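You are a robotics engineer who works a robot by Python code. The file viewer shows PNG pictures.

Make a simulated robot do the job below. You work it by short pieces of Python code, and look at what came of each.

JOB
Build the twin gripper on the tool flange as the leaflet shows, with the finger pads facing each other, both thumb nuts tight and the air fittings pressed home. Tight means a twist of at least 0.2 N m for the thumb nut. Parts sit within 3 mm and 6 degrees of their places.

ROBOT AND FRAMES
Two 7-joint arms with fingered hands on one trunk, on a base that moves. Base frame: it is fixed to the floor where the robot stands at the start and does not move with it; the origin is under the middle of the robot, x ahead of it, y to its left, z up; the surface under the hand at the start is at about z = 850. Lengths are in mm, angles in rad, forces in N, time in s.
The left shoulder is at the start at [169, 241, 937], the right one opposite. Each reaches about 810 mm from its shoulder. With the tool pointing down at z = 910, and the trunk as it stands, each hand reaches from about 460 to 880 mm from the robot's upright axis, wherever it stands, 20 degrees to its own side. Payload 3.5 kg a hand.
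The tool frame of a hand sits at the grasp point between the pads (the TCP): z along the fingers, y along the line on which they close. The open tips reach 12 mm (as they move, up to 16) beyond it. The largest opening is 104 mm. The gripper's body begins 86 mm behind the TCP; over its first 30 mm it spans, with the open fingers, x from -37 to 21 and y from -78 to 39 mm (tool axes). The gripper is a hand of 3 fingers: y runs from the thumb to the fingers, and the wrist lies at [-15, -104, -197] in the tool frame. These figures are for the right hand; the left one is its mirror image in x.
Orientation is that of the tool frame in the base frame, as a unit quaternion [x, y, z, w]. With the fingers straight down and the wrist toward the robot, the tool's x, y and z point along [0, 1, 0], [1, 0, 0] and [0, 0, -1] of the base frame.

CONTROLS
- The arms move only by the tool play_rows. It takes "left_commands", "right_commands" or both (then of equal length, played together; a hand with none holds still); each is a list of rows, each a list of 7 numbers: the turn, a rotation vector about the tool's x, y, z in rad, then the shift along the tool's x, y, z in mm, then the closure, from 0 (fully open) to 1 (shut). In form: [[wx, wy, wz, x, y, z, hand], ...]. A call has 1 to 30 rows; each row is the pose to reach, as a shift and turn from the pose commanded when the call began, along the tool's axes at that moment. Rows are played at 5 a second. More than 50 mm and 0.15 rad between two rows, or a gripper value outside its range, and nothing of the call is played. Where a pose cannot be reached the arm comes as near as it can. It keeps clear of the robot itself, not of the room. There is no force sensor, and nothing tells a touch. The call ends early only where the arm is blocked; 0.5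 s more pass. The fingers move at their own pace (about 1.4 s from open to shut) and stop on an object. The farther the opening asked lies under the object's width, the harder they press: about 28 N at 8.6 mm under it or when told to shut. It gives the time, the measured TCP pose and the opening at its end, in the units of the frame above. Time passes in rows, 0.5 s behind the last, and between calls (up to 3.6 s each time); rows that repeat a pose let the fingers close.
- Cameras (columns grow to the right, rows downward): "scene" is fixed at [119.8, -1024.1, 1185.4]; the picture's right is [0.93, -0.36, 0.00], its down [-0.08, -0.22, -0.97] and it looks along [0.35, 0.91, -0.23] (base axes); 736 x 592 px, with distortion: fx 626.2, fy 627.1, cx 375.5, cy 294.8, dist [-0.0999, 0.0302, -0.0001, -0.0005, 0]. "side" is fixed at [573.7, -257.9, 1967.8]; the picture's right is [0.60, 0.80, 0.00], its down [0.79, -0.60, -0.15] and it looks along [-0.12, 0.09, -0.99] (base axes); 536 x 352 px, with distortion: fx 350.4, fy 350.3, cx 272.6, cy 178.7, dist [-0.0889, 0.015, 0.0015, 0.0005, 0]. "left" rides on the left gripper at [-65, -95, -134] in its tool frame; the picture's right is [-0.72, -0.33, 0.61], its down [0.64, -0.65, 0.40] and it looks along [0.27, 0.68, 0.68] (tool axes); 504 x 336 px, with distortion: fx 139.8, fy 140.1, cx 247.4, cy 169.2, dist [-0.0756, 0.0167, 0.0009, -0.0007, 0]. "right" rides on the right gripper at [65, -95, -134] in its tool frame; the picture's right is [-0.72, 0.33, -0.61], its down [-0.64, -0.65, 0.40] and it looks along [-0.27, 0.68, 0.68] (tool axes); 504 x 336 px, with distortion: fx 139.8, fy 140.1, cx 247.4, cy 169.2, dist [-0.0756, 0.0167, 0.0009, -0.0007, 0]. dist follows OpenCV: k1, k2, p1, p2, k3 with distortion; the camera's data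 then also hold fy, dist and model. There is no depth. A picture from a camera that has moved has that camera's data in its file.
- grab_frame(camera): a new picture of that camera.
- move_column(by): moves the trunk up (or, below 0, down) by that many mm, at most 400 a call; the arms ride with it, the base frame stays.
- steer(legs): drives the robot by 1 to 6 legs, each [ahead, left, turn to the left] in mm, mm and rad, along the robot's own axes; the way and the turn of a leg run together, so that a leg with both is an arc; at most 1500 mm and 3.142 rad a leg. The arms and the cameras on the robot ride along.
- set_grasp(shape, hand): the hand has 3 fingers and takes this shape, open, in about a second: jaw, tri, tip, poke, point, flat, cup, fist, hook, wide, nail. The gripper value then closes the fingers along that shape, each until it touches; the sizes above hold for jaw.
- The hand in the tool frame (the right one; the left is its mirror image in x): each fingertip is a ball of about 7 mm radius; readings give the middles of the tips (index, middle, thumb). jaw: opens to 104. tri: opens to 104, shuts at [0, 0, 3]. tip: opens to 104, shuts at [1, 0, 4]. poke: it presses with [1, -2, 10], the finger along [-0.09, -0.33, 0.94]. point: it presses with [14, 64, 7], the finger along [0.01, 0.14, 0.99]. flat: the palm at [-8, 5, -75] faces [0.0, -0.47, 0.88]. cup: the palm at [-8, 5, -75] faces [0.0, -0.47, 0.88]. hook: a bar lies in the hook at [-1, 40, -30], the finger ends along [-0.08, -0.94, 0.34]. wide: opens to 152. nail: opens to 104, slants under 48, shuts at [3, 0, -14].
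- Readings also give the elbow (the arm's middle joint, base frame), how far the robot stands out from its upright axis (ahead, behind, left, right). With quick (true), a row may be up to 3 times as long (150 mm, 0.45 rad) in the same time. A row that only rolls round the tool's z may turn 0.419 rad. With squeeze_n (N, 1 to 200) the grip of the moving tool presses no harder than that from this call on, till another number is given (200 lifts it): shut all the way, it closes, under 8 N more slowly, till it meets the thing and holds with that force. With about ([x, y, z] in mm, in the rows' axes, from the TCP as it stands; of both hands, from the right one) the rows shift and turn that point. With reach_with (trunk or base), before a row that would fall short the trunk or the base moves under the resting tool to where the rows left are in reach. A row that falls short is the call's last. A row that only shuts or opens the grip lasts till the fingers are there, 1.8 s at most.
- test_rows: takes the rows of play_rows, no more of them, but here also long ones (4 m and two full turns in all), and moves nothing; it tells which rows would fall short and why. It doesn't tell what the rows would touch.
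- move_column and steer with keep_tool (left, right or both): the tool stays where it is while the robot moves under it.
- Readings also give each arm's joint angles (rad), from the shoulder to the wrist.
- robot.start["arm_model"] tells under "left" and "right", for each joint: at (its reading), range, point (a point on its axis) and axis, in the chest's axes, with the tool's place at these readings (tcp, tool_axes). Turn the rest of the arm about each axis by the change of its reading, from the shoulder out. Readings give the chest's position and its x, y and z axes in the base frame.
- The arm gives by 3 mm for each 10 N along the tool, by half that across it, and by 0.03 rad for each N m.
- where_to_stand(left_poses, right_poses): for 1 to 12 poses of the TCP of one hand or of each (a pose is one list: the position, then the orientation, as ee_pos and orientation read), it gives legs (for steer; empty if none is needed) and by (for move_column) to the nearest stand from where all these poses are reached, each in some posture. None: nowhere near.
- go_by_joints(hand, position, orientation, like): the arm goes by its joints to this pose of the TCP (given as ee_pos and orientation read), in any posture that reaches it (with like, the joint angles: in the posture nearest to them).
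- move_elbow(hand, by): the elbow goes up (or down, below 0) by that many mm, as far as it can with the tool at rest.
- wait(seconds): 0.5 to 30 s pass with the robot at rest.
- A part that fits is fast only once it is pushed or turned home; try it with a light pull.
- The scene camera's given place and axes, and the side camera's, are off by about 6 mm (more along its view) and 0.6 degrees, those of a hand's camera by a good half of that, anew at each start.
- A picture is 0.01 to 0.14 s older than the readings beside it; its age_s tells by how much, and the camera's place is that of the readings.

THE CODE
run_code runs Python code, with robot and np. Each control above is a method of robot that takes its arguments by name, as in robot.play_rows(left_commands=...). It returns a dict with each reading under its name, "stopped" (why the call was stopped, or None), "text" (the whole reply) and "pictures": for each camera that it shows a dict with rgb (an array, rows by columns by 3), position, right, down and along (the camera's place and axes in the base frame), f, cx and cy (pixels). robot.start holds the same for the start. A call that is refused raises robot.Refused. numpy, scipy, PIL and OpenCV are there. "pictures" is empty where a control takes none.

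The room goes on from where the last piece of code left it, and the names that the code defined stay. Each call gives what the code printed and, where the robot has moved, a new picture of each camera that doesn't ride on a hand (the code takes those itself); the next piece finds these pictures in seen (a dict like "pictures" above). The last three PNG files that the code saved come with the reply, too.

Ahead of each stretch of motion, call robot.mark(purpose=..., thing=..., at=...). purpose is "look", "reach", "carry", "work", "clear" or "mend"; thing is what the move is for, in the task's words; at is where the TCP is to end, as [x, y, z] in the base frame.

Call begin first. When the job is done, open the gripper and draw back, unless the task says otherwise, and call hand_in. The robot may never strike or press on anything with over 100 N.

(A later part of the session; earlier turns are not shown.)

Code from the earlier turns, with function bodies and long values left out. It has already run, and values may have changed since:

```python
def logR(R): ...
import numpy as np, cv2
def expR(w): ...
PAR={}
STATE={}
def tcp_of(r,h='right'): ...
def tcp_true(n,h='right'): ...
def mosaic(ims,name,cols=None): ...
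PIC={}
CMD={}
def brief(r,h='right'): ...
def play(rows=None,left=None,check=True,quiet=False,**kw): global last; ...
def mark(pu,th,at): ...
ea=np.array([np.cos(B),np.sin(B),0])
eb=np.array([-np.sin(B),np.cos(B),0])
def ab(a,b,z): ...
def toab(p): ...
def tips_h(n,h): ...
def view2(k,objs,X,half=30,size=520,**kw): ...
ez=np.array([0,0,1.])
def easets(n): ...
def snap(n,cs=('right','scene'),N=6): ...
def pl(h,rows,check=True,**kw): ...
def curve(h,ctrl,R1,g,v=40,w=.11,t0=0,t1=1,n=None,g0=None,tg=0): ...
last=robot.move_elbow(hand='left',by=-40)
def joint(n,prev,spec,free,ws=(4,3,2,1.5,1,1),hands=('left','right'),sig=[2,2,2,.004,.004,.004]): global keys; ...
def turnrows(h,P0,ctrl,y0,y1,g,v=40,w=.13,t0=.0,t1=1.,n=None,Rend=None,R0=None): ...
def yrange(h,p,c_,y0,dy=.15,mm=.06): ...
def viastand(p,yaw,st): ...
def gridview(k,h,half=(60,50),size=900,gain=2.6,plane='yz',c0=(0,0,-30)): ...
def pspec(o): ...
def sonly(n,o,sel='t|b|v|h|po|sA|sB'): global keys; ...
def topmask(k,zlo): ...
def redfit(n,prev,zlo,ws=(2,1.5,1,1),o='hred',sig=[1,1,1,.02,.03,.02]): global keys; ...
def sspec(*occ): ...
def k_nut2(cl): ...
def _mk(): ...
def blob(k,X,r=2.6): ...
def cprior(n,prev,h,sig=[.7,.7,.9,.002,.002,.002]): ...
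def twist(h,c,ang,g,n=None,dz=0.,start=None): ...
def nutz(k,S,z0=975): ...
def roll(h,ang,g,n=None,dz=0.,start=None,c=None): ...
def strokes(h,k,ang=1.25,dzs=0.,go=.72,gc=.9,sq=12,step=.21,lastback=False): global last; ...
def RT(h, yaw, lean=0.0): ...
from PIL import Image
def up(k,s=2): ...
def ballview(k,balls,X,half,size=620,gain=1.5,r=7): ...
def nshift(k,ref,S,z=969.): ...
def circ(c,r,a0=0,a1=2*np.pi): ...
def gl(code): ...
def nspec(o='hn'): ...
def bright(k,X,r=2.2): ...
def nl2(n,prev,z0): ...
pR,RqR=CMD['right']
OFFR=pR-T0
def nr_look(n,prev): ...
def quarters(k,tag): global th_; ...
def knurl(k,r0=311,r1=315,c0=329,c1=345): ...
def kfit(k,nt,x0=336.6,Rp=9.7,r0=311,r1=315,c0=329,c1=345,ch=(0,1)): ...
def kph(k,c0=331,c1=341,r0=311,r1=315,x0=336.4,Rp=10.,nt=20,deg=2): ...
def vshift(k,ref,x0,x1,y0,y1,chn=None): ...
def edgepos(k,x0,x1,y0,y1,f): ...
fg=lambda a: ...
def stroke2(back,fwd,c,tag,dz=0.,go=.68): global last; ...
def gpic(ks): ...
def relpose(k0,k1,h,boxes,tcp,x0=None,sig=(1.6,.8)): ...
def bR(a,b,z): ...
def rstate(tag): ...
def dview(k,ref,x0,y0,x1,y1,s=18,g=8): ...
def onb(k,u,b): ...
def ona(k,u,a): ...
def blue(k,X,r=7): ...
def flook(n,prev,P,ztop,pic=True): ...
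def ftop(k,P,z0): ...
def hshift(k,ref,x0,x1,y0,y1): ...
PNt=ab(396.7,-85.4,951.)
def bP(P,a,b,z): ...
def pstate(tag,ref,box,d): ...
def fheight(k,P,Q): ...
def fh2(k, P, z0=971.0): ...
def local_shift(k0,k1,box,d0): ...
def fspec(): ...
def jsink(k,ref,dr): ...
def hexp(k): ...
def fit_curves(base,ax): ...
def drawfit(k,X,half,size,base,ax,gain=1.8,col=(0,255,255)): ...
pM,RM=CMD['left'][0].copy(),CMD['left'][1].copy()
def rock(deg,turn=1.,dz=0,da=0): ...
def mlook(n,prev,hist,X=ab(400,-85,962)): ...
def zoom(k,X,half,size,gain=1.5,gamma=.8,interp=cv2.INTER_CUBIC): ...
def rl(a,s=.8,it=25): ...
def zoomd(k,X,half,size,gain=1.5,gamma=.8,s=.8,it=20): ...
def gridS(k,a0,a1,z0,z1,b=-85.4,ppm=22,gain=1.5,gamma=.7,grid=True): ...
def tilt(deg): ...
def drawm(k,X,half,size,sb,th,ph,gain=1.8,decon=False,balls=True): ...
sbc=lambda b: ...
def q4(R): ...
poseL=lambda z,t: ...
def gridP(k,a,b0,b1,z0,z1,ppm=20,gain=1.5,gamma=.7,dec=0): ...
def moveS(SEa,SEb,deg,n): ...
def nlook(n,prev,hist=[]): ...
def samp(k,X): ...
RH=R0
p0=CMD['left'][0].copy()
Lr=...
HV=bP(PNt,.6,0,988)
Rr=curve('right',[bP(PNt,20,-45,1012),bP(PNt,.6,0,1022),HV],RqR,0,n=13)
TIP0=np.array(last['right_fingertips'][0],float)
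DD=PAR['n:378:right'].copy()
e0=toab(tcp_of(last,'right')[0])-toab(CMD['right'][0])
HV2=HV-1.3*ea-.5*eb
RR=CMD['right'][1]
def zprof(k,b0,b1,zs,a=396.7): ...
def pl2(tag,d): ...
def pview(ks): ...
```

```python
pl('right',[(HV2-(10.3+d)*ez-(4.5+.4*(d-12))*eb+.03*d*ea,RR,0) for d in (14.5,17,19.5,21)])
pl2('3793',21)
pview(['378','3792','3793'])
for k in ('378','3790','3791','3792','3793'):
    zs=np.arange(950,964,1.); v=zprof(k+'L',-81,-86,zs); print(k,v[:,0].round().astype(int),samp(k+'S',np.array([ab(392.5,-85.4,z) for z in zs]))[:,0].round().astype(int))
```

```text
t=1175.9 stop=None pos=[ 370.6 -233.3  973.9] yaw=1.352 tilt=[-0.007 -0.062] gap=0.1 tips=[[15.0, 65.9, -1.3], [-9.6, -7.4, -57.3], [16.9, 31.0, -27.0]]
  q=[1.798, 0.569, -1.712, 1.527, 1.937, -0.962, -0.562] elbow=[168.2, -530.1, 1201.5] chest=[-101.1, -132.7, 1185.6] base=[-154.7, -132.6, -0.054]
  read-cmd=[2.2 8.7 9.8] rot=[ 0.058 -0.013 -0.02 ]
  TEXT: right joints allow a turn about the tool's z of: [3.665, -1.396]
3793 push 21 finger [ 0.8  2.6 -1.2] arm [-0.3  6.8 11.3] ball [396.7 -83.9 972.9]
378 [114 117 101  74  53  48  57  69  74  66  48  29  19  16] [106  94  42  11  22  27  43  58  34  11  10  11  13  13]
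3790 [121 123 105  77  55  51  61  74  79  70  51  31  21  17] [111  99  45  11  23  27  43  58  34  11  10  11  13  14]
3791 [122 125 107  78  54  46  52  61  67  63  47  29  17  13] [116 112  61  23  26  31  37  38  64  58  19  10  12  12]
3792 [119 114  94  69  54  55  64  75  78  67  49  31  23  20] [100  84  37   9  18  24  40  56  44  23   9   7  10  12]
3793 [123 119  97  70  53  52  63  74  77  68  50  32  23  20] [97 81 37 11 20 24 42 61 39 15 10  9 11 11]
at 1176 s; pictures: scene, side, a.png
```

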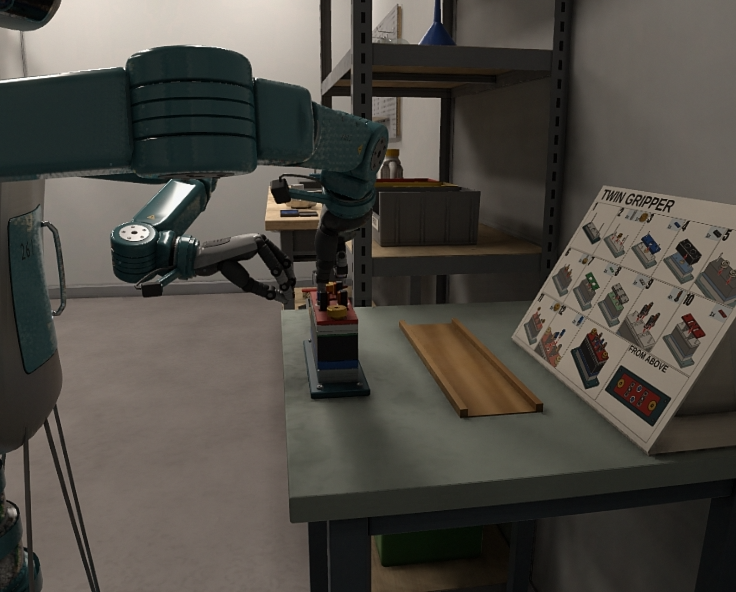

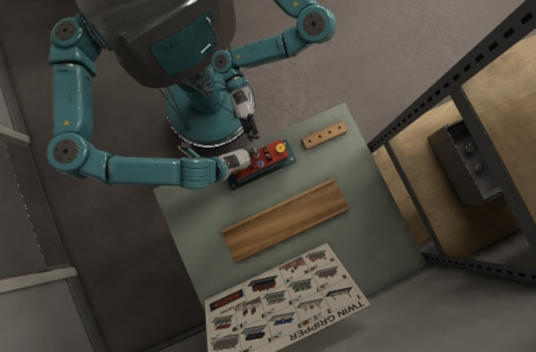

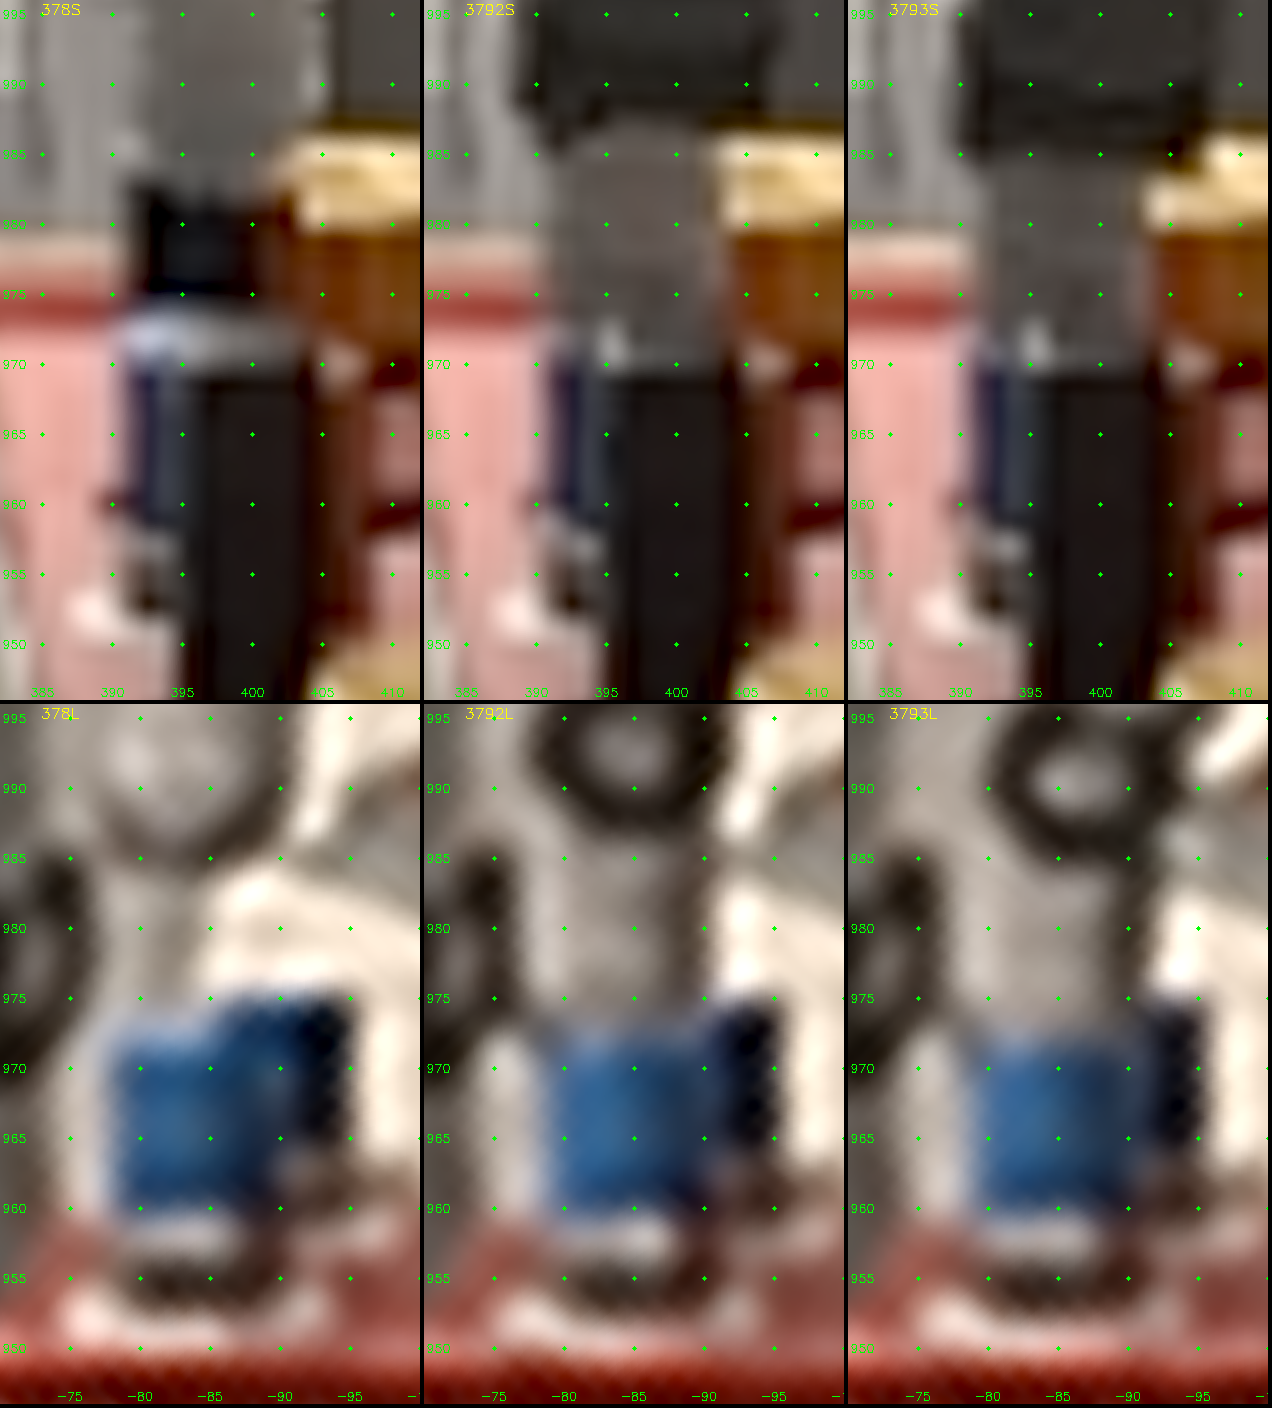

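```python
for k in [k for k in STATE if k.startswith('35')][:12]:
    s=STATE[k]; p,R=s['right']; cp,cR=s['cmds']['right']
    print(k,'ballcmd',toab(cp-OFFR).round(1),'read-cmd',(toab(p)-toab(cp)).round(1),'rot',(1000*logR(R@cR.T)).round(),s['r']['right_fingertips'][0],[c for c in 'LRS' if k+c in PIC])
for k in ('378','3790','3791','3792','3793'):
    s=STATE[k]; p,R=s['right']; cp,cR=s['cmds']['right']
    print(k,'ballcmd',toab(cp-OFFR).round(1),'read-cmd',(toab(p)-toab(cp)).round(1),'rot',(1000*logR(R@cR.T)).round(),s['r']['right_fingertips'][0])
```

```text
Traceback (most recent call last):
  File "code771", line 2, in <module>
    s=STATE[k]; p,R=s['right']; cp,cR=s['cmds']['right']
                                      ~^^^^^^^^
KeyError: 'cmds'
at 1176 s; pictures: none, as the robot has not moved
```

```python
allk=list(STATE.keys()); i0=allk.index('3510')
for k in allk[i0-4:i0+6]+['378','3790','3791','3792','3793']:
    s=STATE[k]; p,R=s['right']; cp,cR=s['cmds']['right']
    print(k,'ballcmd',toab(cp-OFFR).round(1),'read-cmd',(toab(p)-toab(cp)).round(1),'rot',(1000*logR(R@cR.T)).round(),s['r']['right_fingertips'][0],[c for c in 'LRS' if k+c in PIC])
```

```text
347 ballcmd [ 445.3 -190.8 1005. ] read-cmd [-1.5  1.5 -1.9] rot [  3.  -5. -17.] [13.7, 62.9, 0.3] ['L', 'R', 'S']
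348 ballcmd [ 445.3 -190.8 1005. ] read-cmd [-1.9  1.5 -1.9] rot [  3.  -5. -17.] [13.7, 62.9, 0.3] ['L', 'R', 'S']
349 ballcmd [ 445.3 -190.8 1005. ] read-cmd [-1.6  1.6 -2. ] rot [  3.  -5. -17.] [13.7, 62.9, 0.3] ['L', 'R', 'S']
350 ballcmd [429.3 -85.3 988. ] read-cmd [ 0.   0.3 -0.6] rot [  3.  -4. -16.] [13.7, 62.9, 0.3] ['L', 'R', 'S']
3510 ballcmd [427.5 -85.3 976.5] read-cmd [-0.5  1.7 -1. ] rot [  4.  -6. -16.] [13.7, 62.9, 0.3] ['R', 'S']
3511 ballcmd [427.5 -85.3 971. ] read-cmd [0.5 2.1 3.1] rot [ 20.  -7. -16.] [14.6, 61.8, 0.0] ['R', 'S']
3512 ballcmd [427.5 -85.3 965. ] read-cmd [0.6 1.4 7.3] rot [ 44. -10. -17.] [13.9, 62.2, 1.0] ['R', 'S']
3513 ballcmd [427.5 -85.3 961. ] read-cmd [-0.1  1.6  9.9] rot [ 56. -14. -15.] [13.7, 63.0, -0.5] ['R', 'S']
3514 ballcmd [427.5 -85.3 957. ] read-cmd [ 1.1  2.5 12.4] rot [ 75. -18. -14.] [14.6, 61.3, 0.2] ['R', 'S']
352 ballcmd [427.5 -85.3 988. ] read-cmd [ 0.   2.  -0.7] rot [  3.  -4. -16.] [14.2, 63.3, -0.1] ['L', 'R', 'S']
378 ballcmd [397.3 -85.4 988. ] read-cmd [ 0.9  2.6 -2.1] rot [  3.  -5. -16.] [14.2, 63.3, -0.1] ['L', 'R', 'S']
3790 ballcmd [396.  -85.9 977.2] read-cmd [ 0.7  1.  -0.8] rot [  3.  -4. -16.] [14.2, 63.3, -0.1] ['L', 'R', 'S']
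3791 ballcmd [396.  -85.9 965.7] read-cmd [0.4 4.1 5.3] rot [ 31. -10. -16.] [13.8, 66.0, -0.5] ['L', 'R', 'S']
3792 ballcmd [396.  -90.4 965.7] read-cmd [0.6 5.8 5.3] rot [ 31. -10. -18.] [14.5, 64.4, -1.1] ['L', 'R', 'S']
3793 ballcmd [396.6 -94.  956.7] read-cmd [ 0.3  8.3 10. ] rot [ 57. -15. -20.] [15.0, 65.9, -1.3] ['L', 'R', 'S']
at 1176 s; pictures: none, as the robot has not moved
```

```python
un=[(HV2-(10.3+d)*ez-b*eb+.03*max(d,0)*ea,RR,0) for d,b in ((17,6.5),(11,4.1),(5,1.9),(-1,0),(-11,0))]
WAIT=bP(PNt,46,-106,1005)
sv_=CMD['right']; CMD['right']=(un[-1][0],RR)
Rr=un+curve('right',[bP(PNt,0,-2,1020),bP(PNt,20,-45,1014),WAIT],RqR,0,n=9); CMD['right']=sv_
PT=ab(392.7,-83.8,990)
Lc=curve('left',[ab(348,-74,1004),ab(390,-83.8,1012),PT],RM,.88,n=12,t0=0.,t1=.9,tg=.2)
Lr=[(CMD['left'][0],CMD['left'][1],1.0)]*8+Lc
print([(toab(r[0]-OFFR)).round().tolist() for r in Rr]); print([(toab(r[0])).round().tolist() for r in Lc])
mark('reach','second air fitting',PT)
play(Rr,left=Lr,check=True,quiet=True); brief(last); brief(last,'left')
snap('380',('left','right','scene'),N=16)
cprior('380','372','left',sig=[1.5,1.5,2,.005,.005,.005]); cprior('380','377','right',sig=[1,1,1,.003,.003,.003])
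joint('380',None,fspec(),[],ws=(2,1.5,1))
print(toab(tcp_true('380','left')[0]).round(1),[toab(t).round(1) for t in tips_h('380','left')])
mosaic([gridS('380S',370,435,946,1011,ppm=12,gain=1.5,gamma=.65),view2('380L',['red'],ab(402,-85,972),half=32,size=780,pts=False,gain=1.6)],'a.png')
view=view2('380R',[],ab(410,-85,972),half=26,size=780,gain=1.6); Image.fromarray(view).save('b.png')
```

```text
[[396.0, -92.0, 961.0], [396.0, -90.0, 967.0], [396.0, -88.0, 973.0], [396.0, -86.0, 979.0], [396.0, -86.0, 989.0], [397.0, -87.0, 996.0], [401.0, -97.0, 1008.0], [408.0, -111.0, 1012.0], [414.0, -126.0, 1012.0], [421.0, -140.0, 1012.0], [427.0, -155.0, 1010.0], [433.0, -170.0, 1008.0], [440.0, -184.0, 1006.0], [443.0, -191.0, 1005.0]]
[[346.0, -70.0, 971.0], [347.0, -71.0, 977.0], [350.0, -72.0, 984.0], [353.0, -74.0, 989.0], [358.0, -75.0, 994.0], [363.0, -77.0, 998.0], [369.0, -78.0, 1001.0], [376.0, -80.0, 1002.0], [382.0, -82.0, 1002.0], [388.0, -83.0, 999.0], [392.0, -84.0, 993.0], [393.0, -84.0, 990.0]]
t=1180.4 stop=None pos=[ 391.2 -346.8 1011.1] yaw=1.355 tilt=[-0.015 -0.119] gap=0.1 tips=[[13.9, 61.9, -0.1], [-9.6, -7.4, -57.3], [16.9, 31.0, -27.0]]
  q=[1.827, 0.717, -1.646, 1.381, 2.026, -1.201, -0.817] elbow=[143.3, -563.3, 1211.3] chest=[-101.4, -132.6, 1189.3] base=[-154.7, -132.6, -0.054]
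  read-cmd=[-1.5  0.2 -1.3] rot=[ 0.    -0.005 -0.016]
  TEXT: left joints allow a turn about the tool's z of: [2.269, -1.745] | right joints allow a turn about the tool's z of: [3.84, -1.047]
t=1180.4 stop=None pos=[ 366.2 -168.   987.1] yaw=-0.210 tilt=[-0.01 -0.  ] gap=12.6 tips=[[-9.6, 13.7, 4.2], [9.1, 13.1, 4.4], [-0.2, -14.2, 2.7]]
  q=[1.798, 0.276, -1.669, 1.766, 1.007, -1.351, 1.428] elbow=[234.8, 145.7, 1209.2] chest=[-101.4, -132.6, 1189.3] base=[-154.7, -132.6, -0.054]
  read-cmd=[ 0.3 -2.6 -2.9] rot=[0.018 0.001 0.004]
  TEXT: left joints allow a turn about the tool's z of: [2.269, -1.745] | right joints allow a turn about the tool's z of: [3.84, -1.047]
left n [ 3.067 -0.476  0.49   0.012  0.012  0.011] true-cmd [ 2.9 -2.7 -2.2]
right n [ 0.468  1.397  2.828 -0.01   0.006 -0.005] true-cmd [-1.1  1.8  1.3]
[396.1 -85.8 987.8] [array([409.9, -95.1, 983.2]), array([409. , -76.5, 983.1]), array([381.9, -86.2, 985.4])]
at 1180 s; pictures: scene, side, a.png, b.png
```

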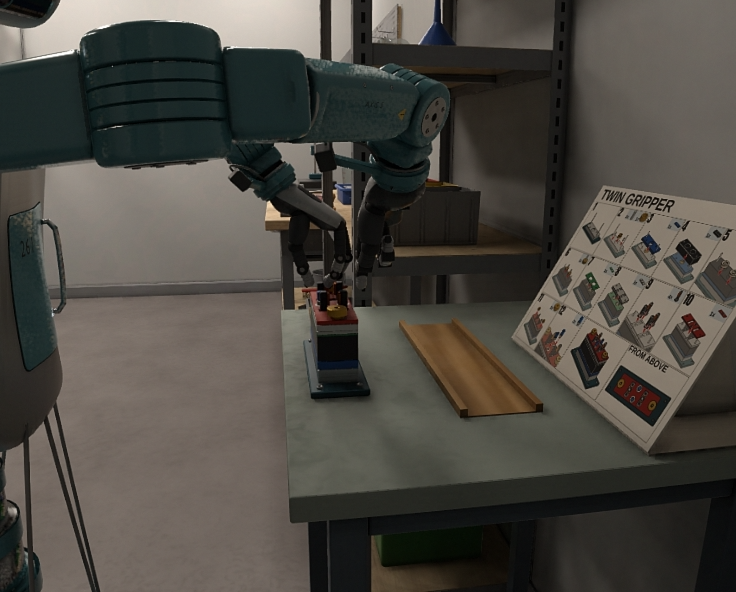

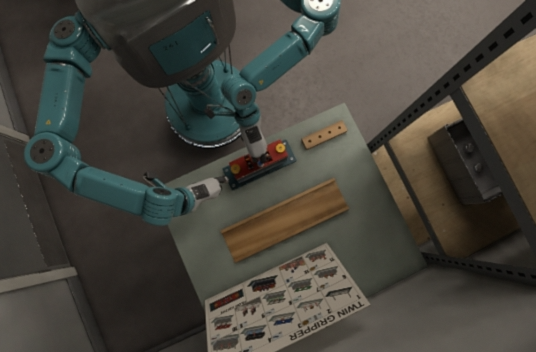

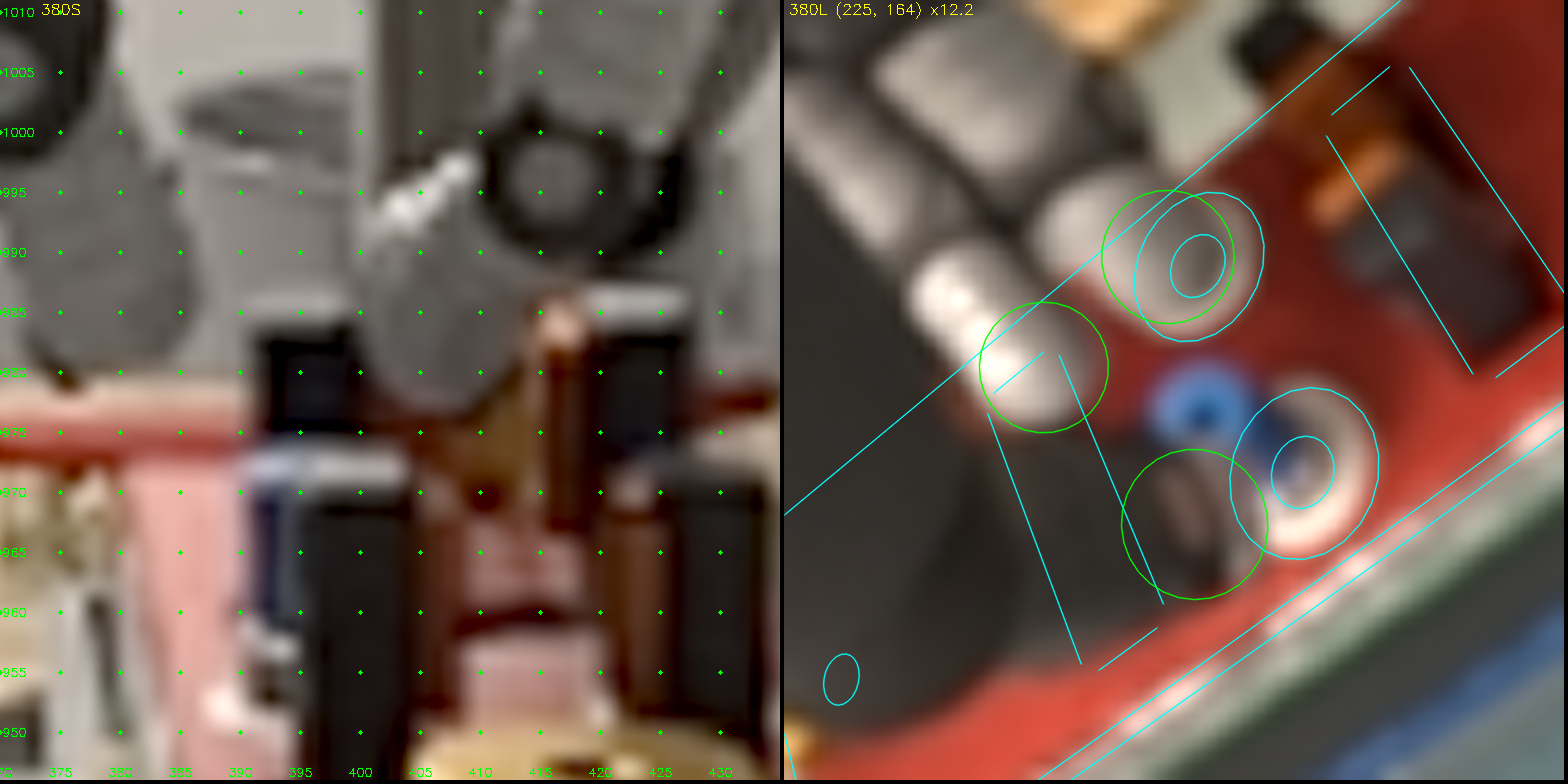

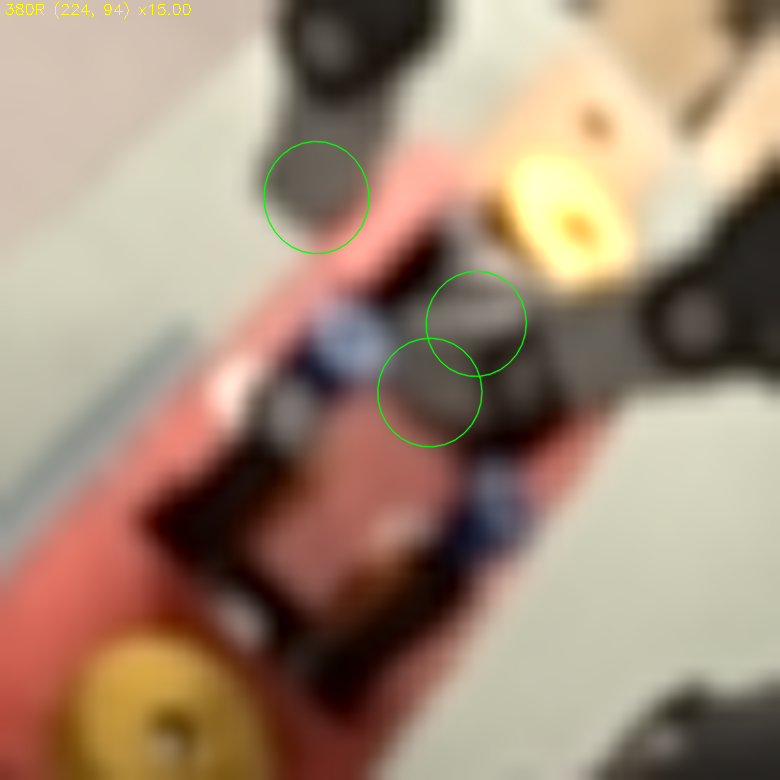

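```python
PG=PT+.8*ea+.3*eb-18*ez; RG=tilt(-6)
rows=[(PT+f*(PG-PT),tilt(-6*min(1,1.6*f)),.88) for f in easets(6)]+[(PG,RG,1.0)]*2
pl('left',rows,squeeze_n=6)
def tlook(n,prev,hist):
    snap(n,('left','right','scene'),N=16)
    cprior(n,prev,'left',sig=[1.5,1.5,2,.005,.005,.005]); cprior(n,prev,'right')
    joint(n,None,fspec(),[],ws=(2,1.5,1)); print(n,'tcp',toab(tcp_true(n,'left')[0]).round(1),'cmd',toab(CMD['left'][0]).round(1),last['left_fingertips'],last['left_finger_gap'])
    ks=hist+[n]; zs=np.arange(950,964,1.)
    for k in ks: print(k,samp(k+'S',np.array([ab(392.5,-85.4,z) for z in zs]))[:,0].round().astype(int))
    mosaic([gridS(k+'S',378,432,946,996,ppm=11,gain=1.5,gamma=.65) for k in ks]+[view2(k+'R',[],ab(410,-85,968),half=20,size=594,lines=False,gain=1.7) for k in ks]+[view2(k+'L',[],tcp_true(k,'left')[0]-8*ez,half=22,size=594,lines=False,gain=1.7) for k in ks],'a.png',len(ks))
tlook('381','380',['380'])
```

```text
t=1183.2 stop=None pos=[ 366.4 -166.1  968.6] yaw=-0.209 tilt=[ 0.088 -0.016] gap=2.7 tips=[[-8.8, 8.8, 3.5], [8.8, 8.8, 4.5], [-0.5, -8.9, 2.8]]
  q=[1.759, 0.29, -1.721, 1.847, 0.831, -1.349, 1.536] elbow=[232.1, 150.8, 1196.4] chest=[-101.1, -132.6, 1189.2] base=[-154.7, -132.6, -0.054]
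  read-cmd=[-0.3 -0.8 -3.4] rot=[0.024 0.005 0.008]
  TEXT: left joints allow a turn about the tool's z of: [2.618, -2.094]
left n [ 4.827 -1.851  0.491  0.015  0.015  0.011] true-cmd [ 3.4 -2.5 -3.1]
right n [ 0.327  1.06   3.136 -0.01   0.006 -0.005] true-cmd [-1.   1.6  1.4]
381 tcp [397.4 -85.2 968.9] cmd [393.5 -83.5 972. ] [[-8.8, 8.8, 3.5], [8.8, 8.8, 4.5], [-0.5, -8.9, 2.8]] 2.7
380 [124 109  49  11  22  24  54  93  63  24  11   8  11  12]
381 [71 63 29  9 16 21 28 33 35 23  4  1  3  4]
at 1183 s; pictures: scene, side, a.png
```

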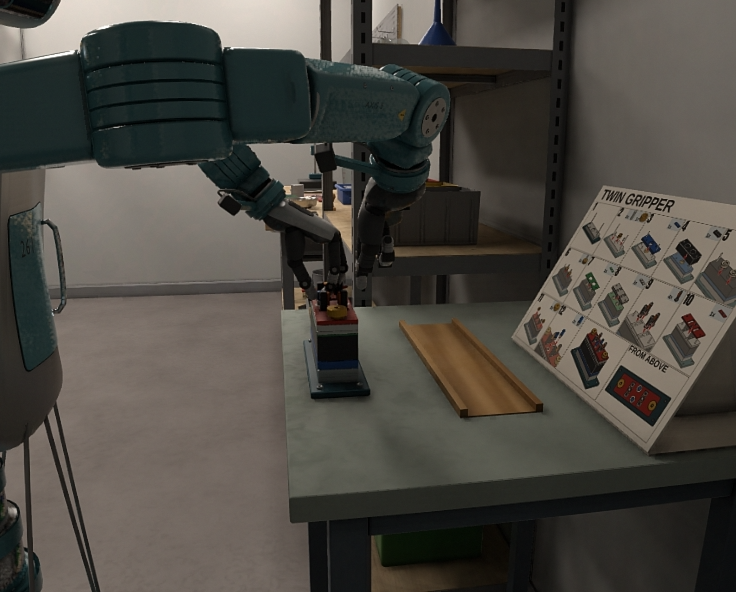

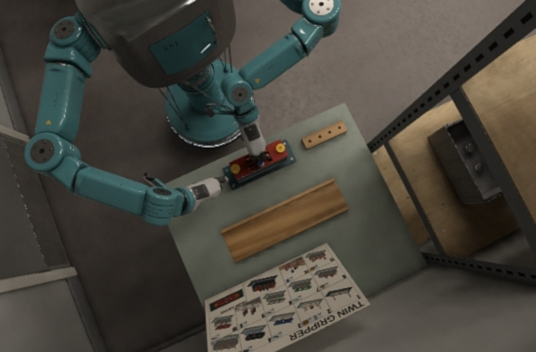

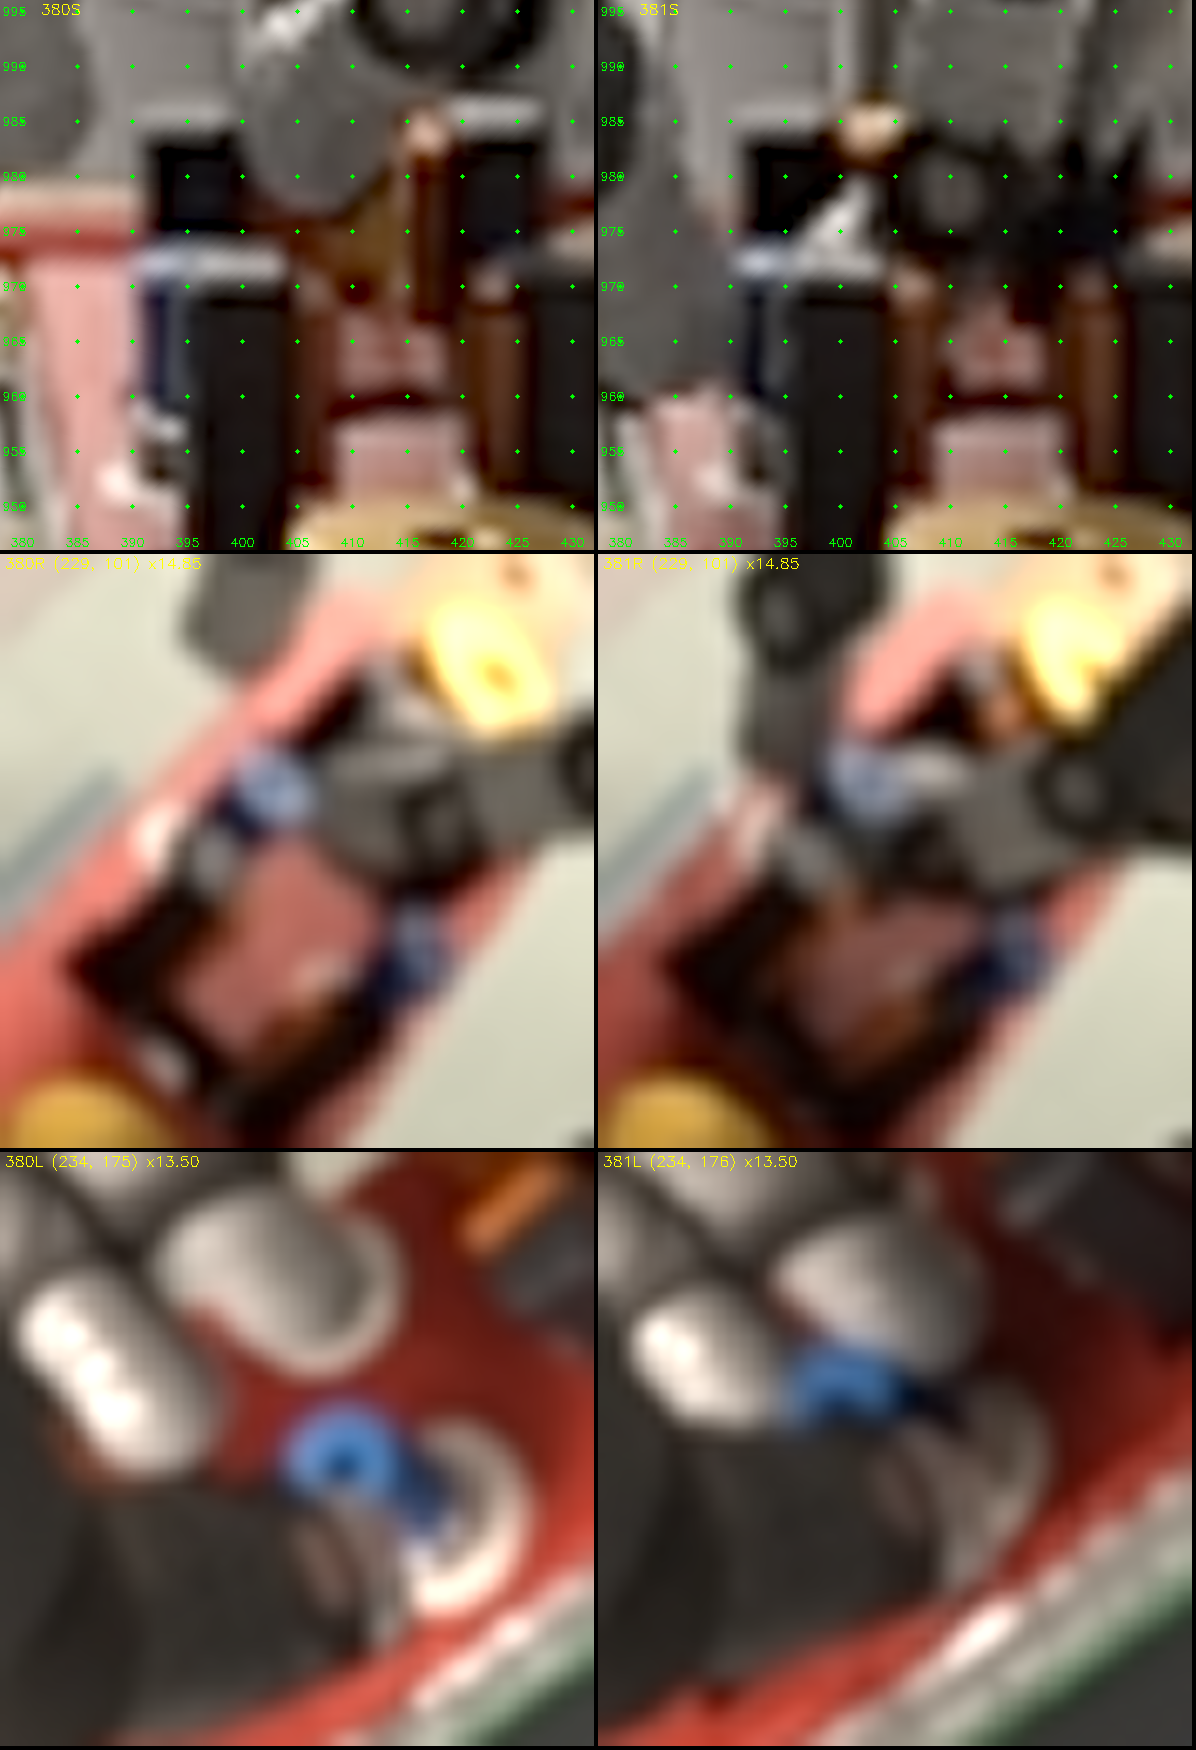

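```python
mark('work','second air fitting',tcp_true('381','left')[0]+3*ez)
pl('left',[(PG+d*ez,RG,1.0) for d in (1,2,3)])
tlook('382','381',['381'])
```

```text
t=1184.0 stop=None pos=[ 367.4 -166.8  970.1] yaw=-0.211 tilt=[ 0.089 -0.015] gap=2.6 tips=[[-8.8, 8.8, 3.5], [8.8, 8.8, 4.5], [0.2, -10.2, 3.0]]
  q=[1.761, 0.29, -1.717, 1.845, 0.836, -1.349, 1.532] elbow=[230.3, 150.2, 1195.1] chest=[-100.9, -132.6, 1189.1] base=[-154.7, -132.6, -0.054]
  read-cmd=[ 0.7 -1.5 -4.9] rot=[0.025 0.003 0.005]
  TEXT: left joints allow a turn about the tool's z of: [2.618, -2.094]
left n [ 3.571 -1.359 -0.463  0.016  0.016  0.014] true-cmd [ 3.8 -2.5 -4.8]
right n [ 0.28   0.933  3.442 -0.009  0.007 -0.005] true-cmd [-0.9  1.5  1.7]
382 tcp [397.8 -85.1 970.2] cmd [393.5 -83.5 975. ] [[-8.8, 8.8, 3.5], [8.8, 8.8, 4.5], [0.2, -10.2, 3.0]] 2.6
381 [71 63 29  9 16 21 28 33 35 23  4  1  3  4]
382 [76 68 31  9 17 21 29 35 27 14  4  4  6  5]
at 1184 s; pictures: scene, side, a.png
```

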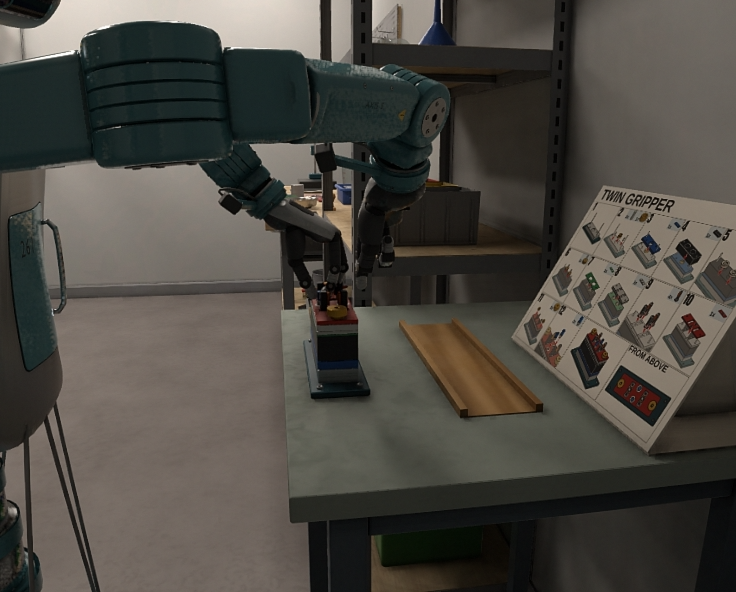

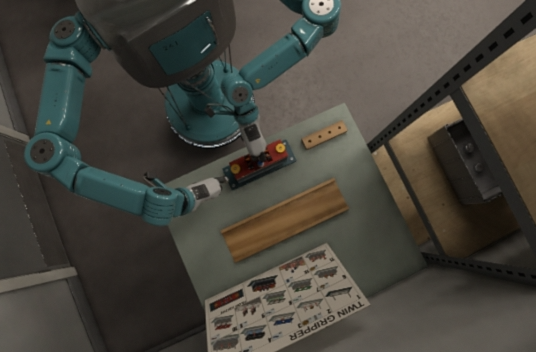

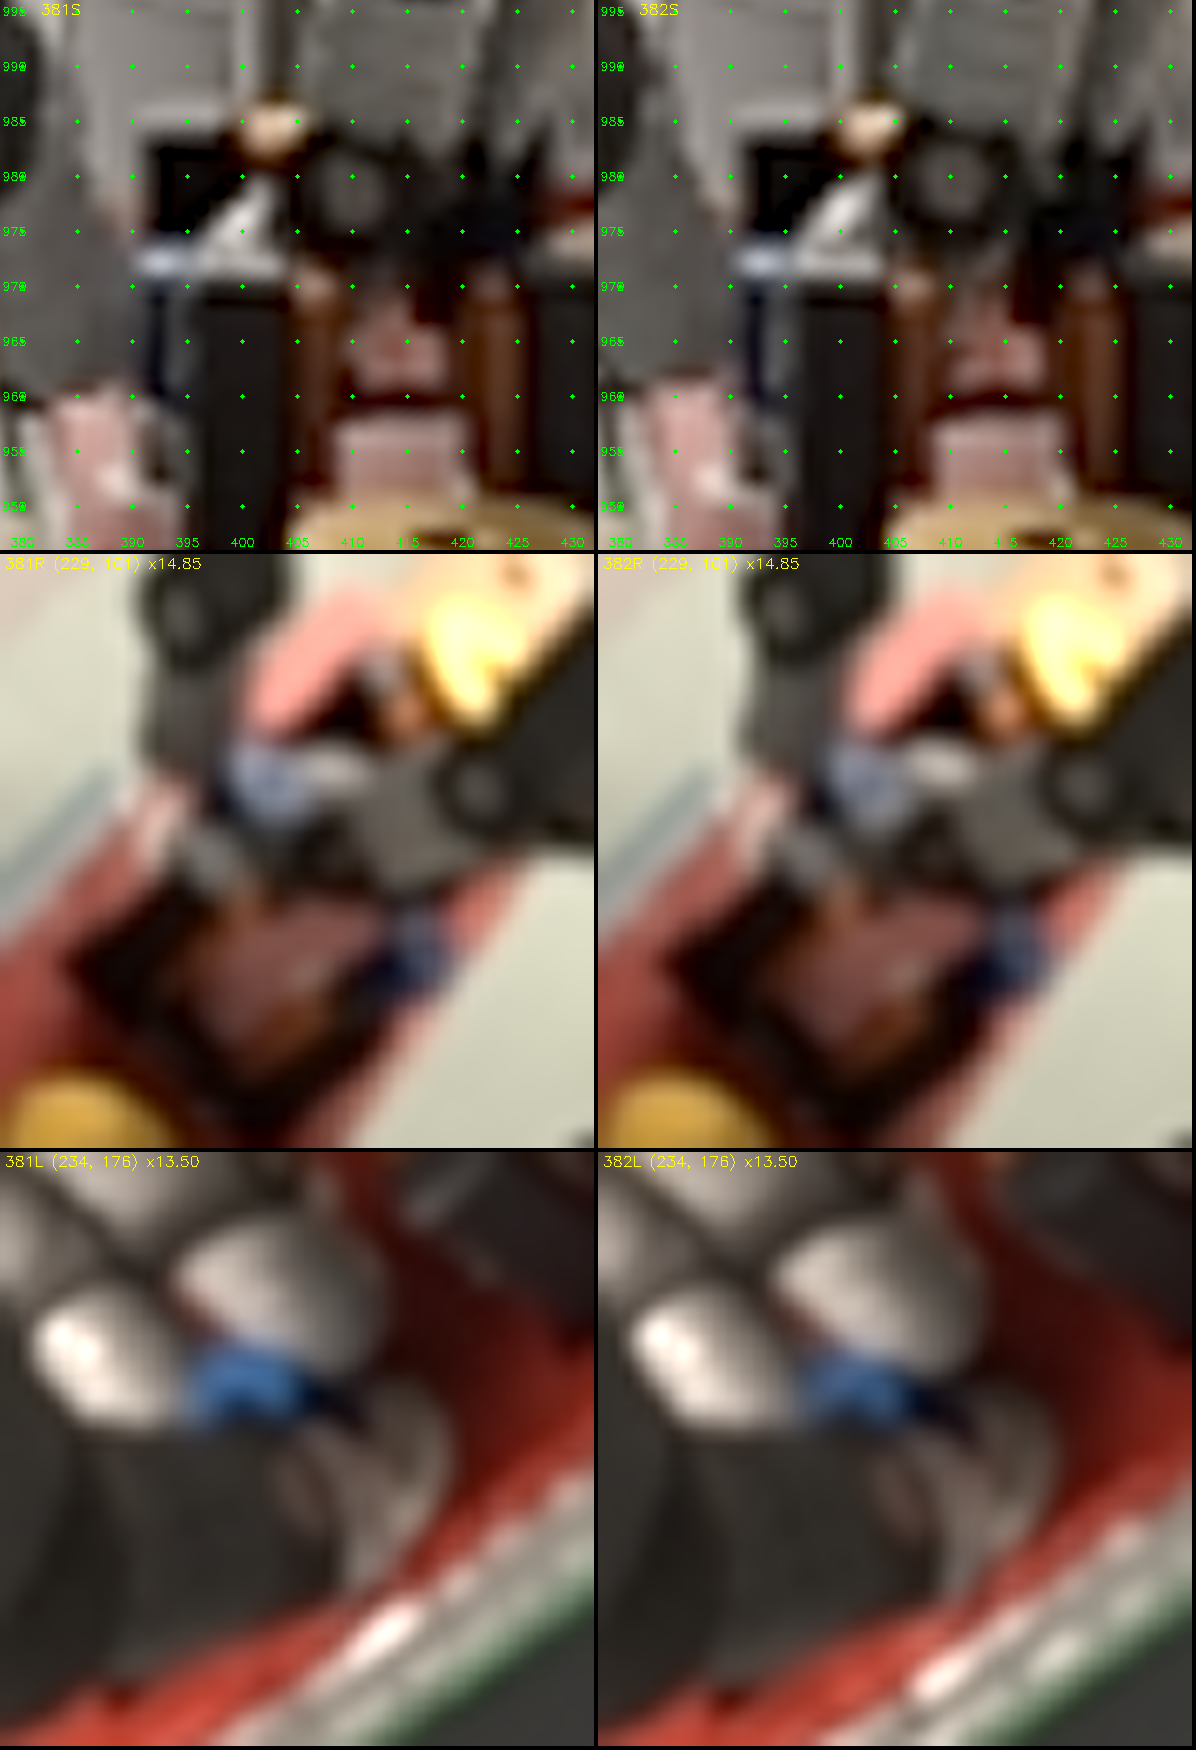

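```python
PG2=PG+32.6*ea+.1*eb; RG2=tilt(-2)
mark('reach','first air fitting',PG2+np.array([3.4,-2.5,-3.]))
rows=[(PG+1*ez,RG,1.0),(PG+1*ez-.5*ea,RG,.88)]
rows+=[(PG+da*ea+dz*ez,tilt(t),.88) for da,dz,t in ((-.5,6,-6),(-.3,13,-5.5),(3,19.5,-5),(11,22,-4),(21,22,-3),(29.5,19.5,-2),(32.4,13,-2),(32.6,9,-2))]
pl('left',rows)
snap('383',('left','right','scene'),N=16)
cprior('383','381','left',sig=[1.5,1.5,2,.005,.005,.005]); cprior('383','382','right')
joint('383',None,fspec(),[],ws=(2,1.5,1)); print(toab(tcp_true('383','left')[0]).round(1),[toab(t).round(1) for t in tips_h('383','left')])
mosaic([gridS('383S',385,455,946,1006,ppm=12,gain=1.5,gamma=.65),view2('383L',[],ab(420,-85,968),half=28,size=720,lines=False,gain=1.6)],'a.png')
Image.fromarray(view2('383R',[],ab(418,-85,972),half=24,size=780,gain=1.6,lines=False)).save('b.png')
```

```text
t=1187.3 stop=None pos=[ 399.1 -173.7  977.1] yaw=-0.210 tilt=[ 0.022 -0.008] gap=11.4 tips=[[-9.1, 13.7, 4.0], [8.3, 13.0, 4.1], [0.1, -14.4, 3.3]]
  q=[1.78, 0.244, -1.693, 1.648, 0.967, -1.274, 1.379] elbow=[231.3, 134.5, 1200.3] chest=[-99.4, -133.4, 1187.8] base=[-154.7, -132.6, -0.054]
  read-cmd=[ 0.5 -1.4 -3.9] rot=[0.018 0.003 0.005]
  TEXT: left joints allow a turn about the tool's z of: [1.92, -1.571]
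left n [ 1.624 -0.473  0.789  0.011  0.013  0.008] true-cmd [ 2.5 -1.6 -3.6]
right n [ 0.609  1.442  3.026 -0.01   0.008 -0.006] true-cmd [-0.7  2.   1.3]
[428.9 -84.5 977.4] [array([442.8, -93.4, 973.5]), array([441.8, -76. , 973.5]), array([414.6, -84.6, 974. ])]
at 1187 s; pictures: scene, side, a.png, b.png
```

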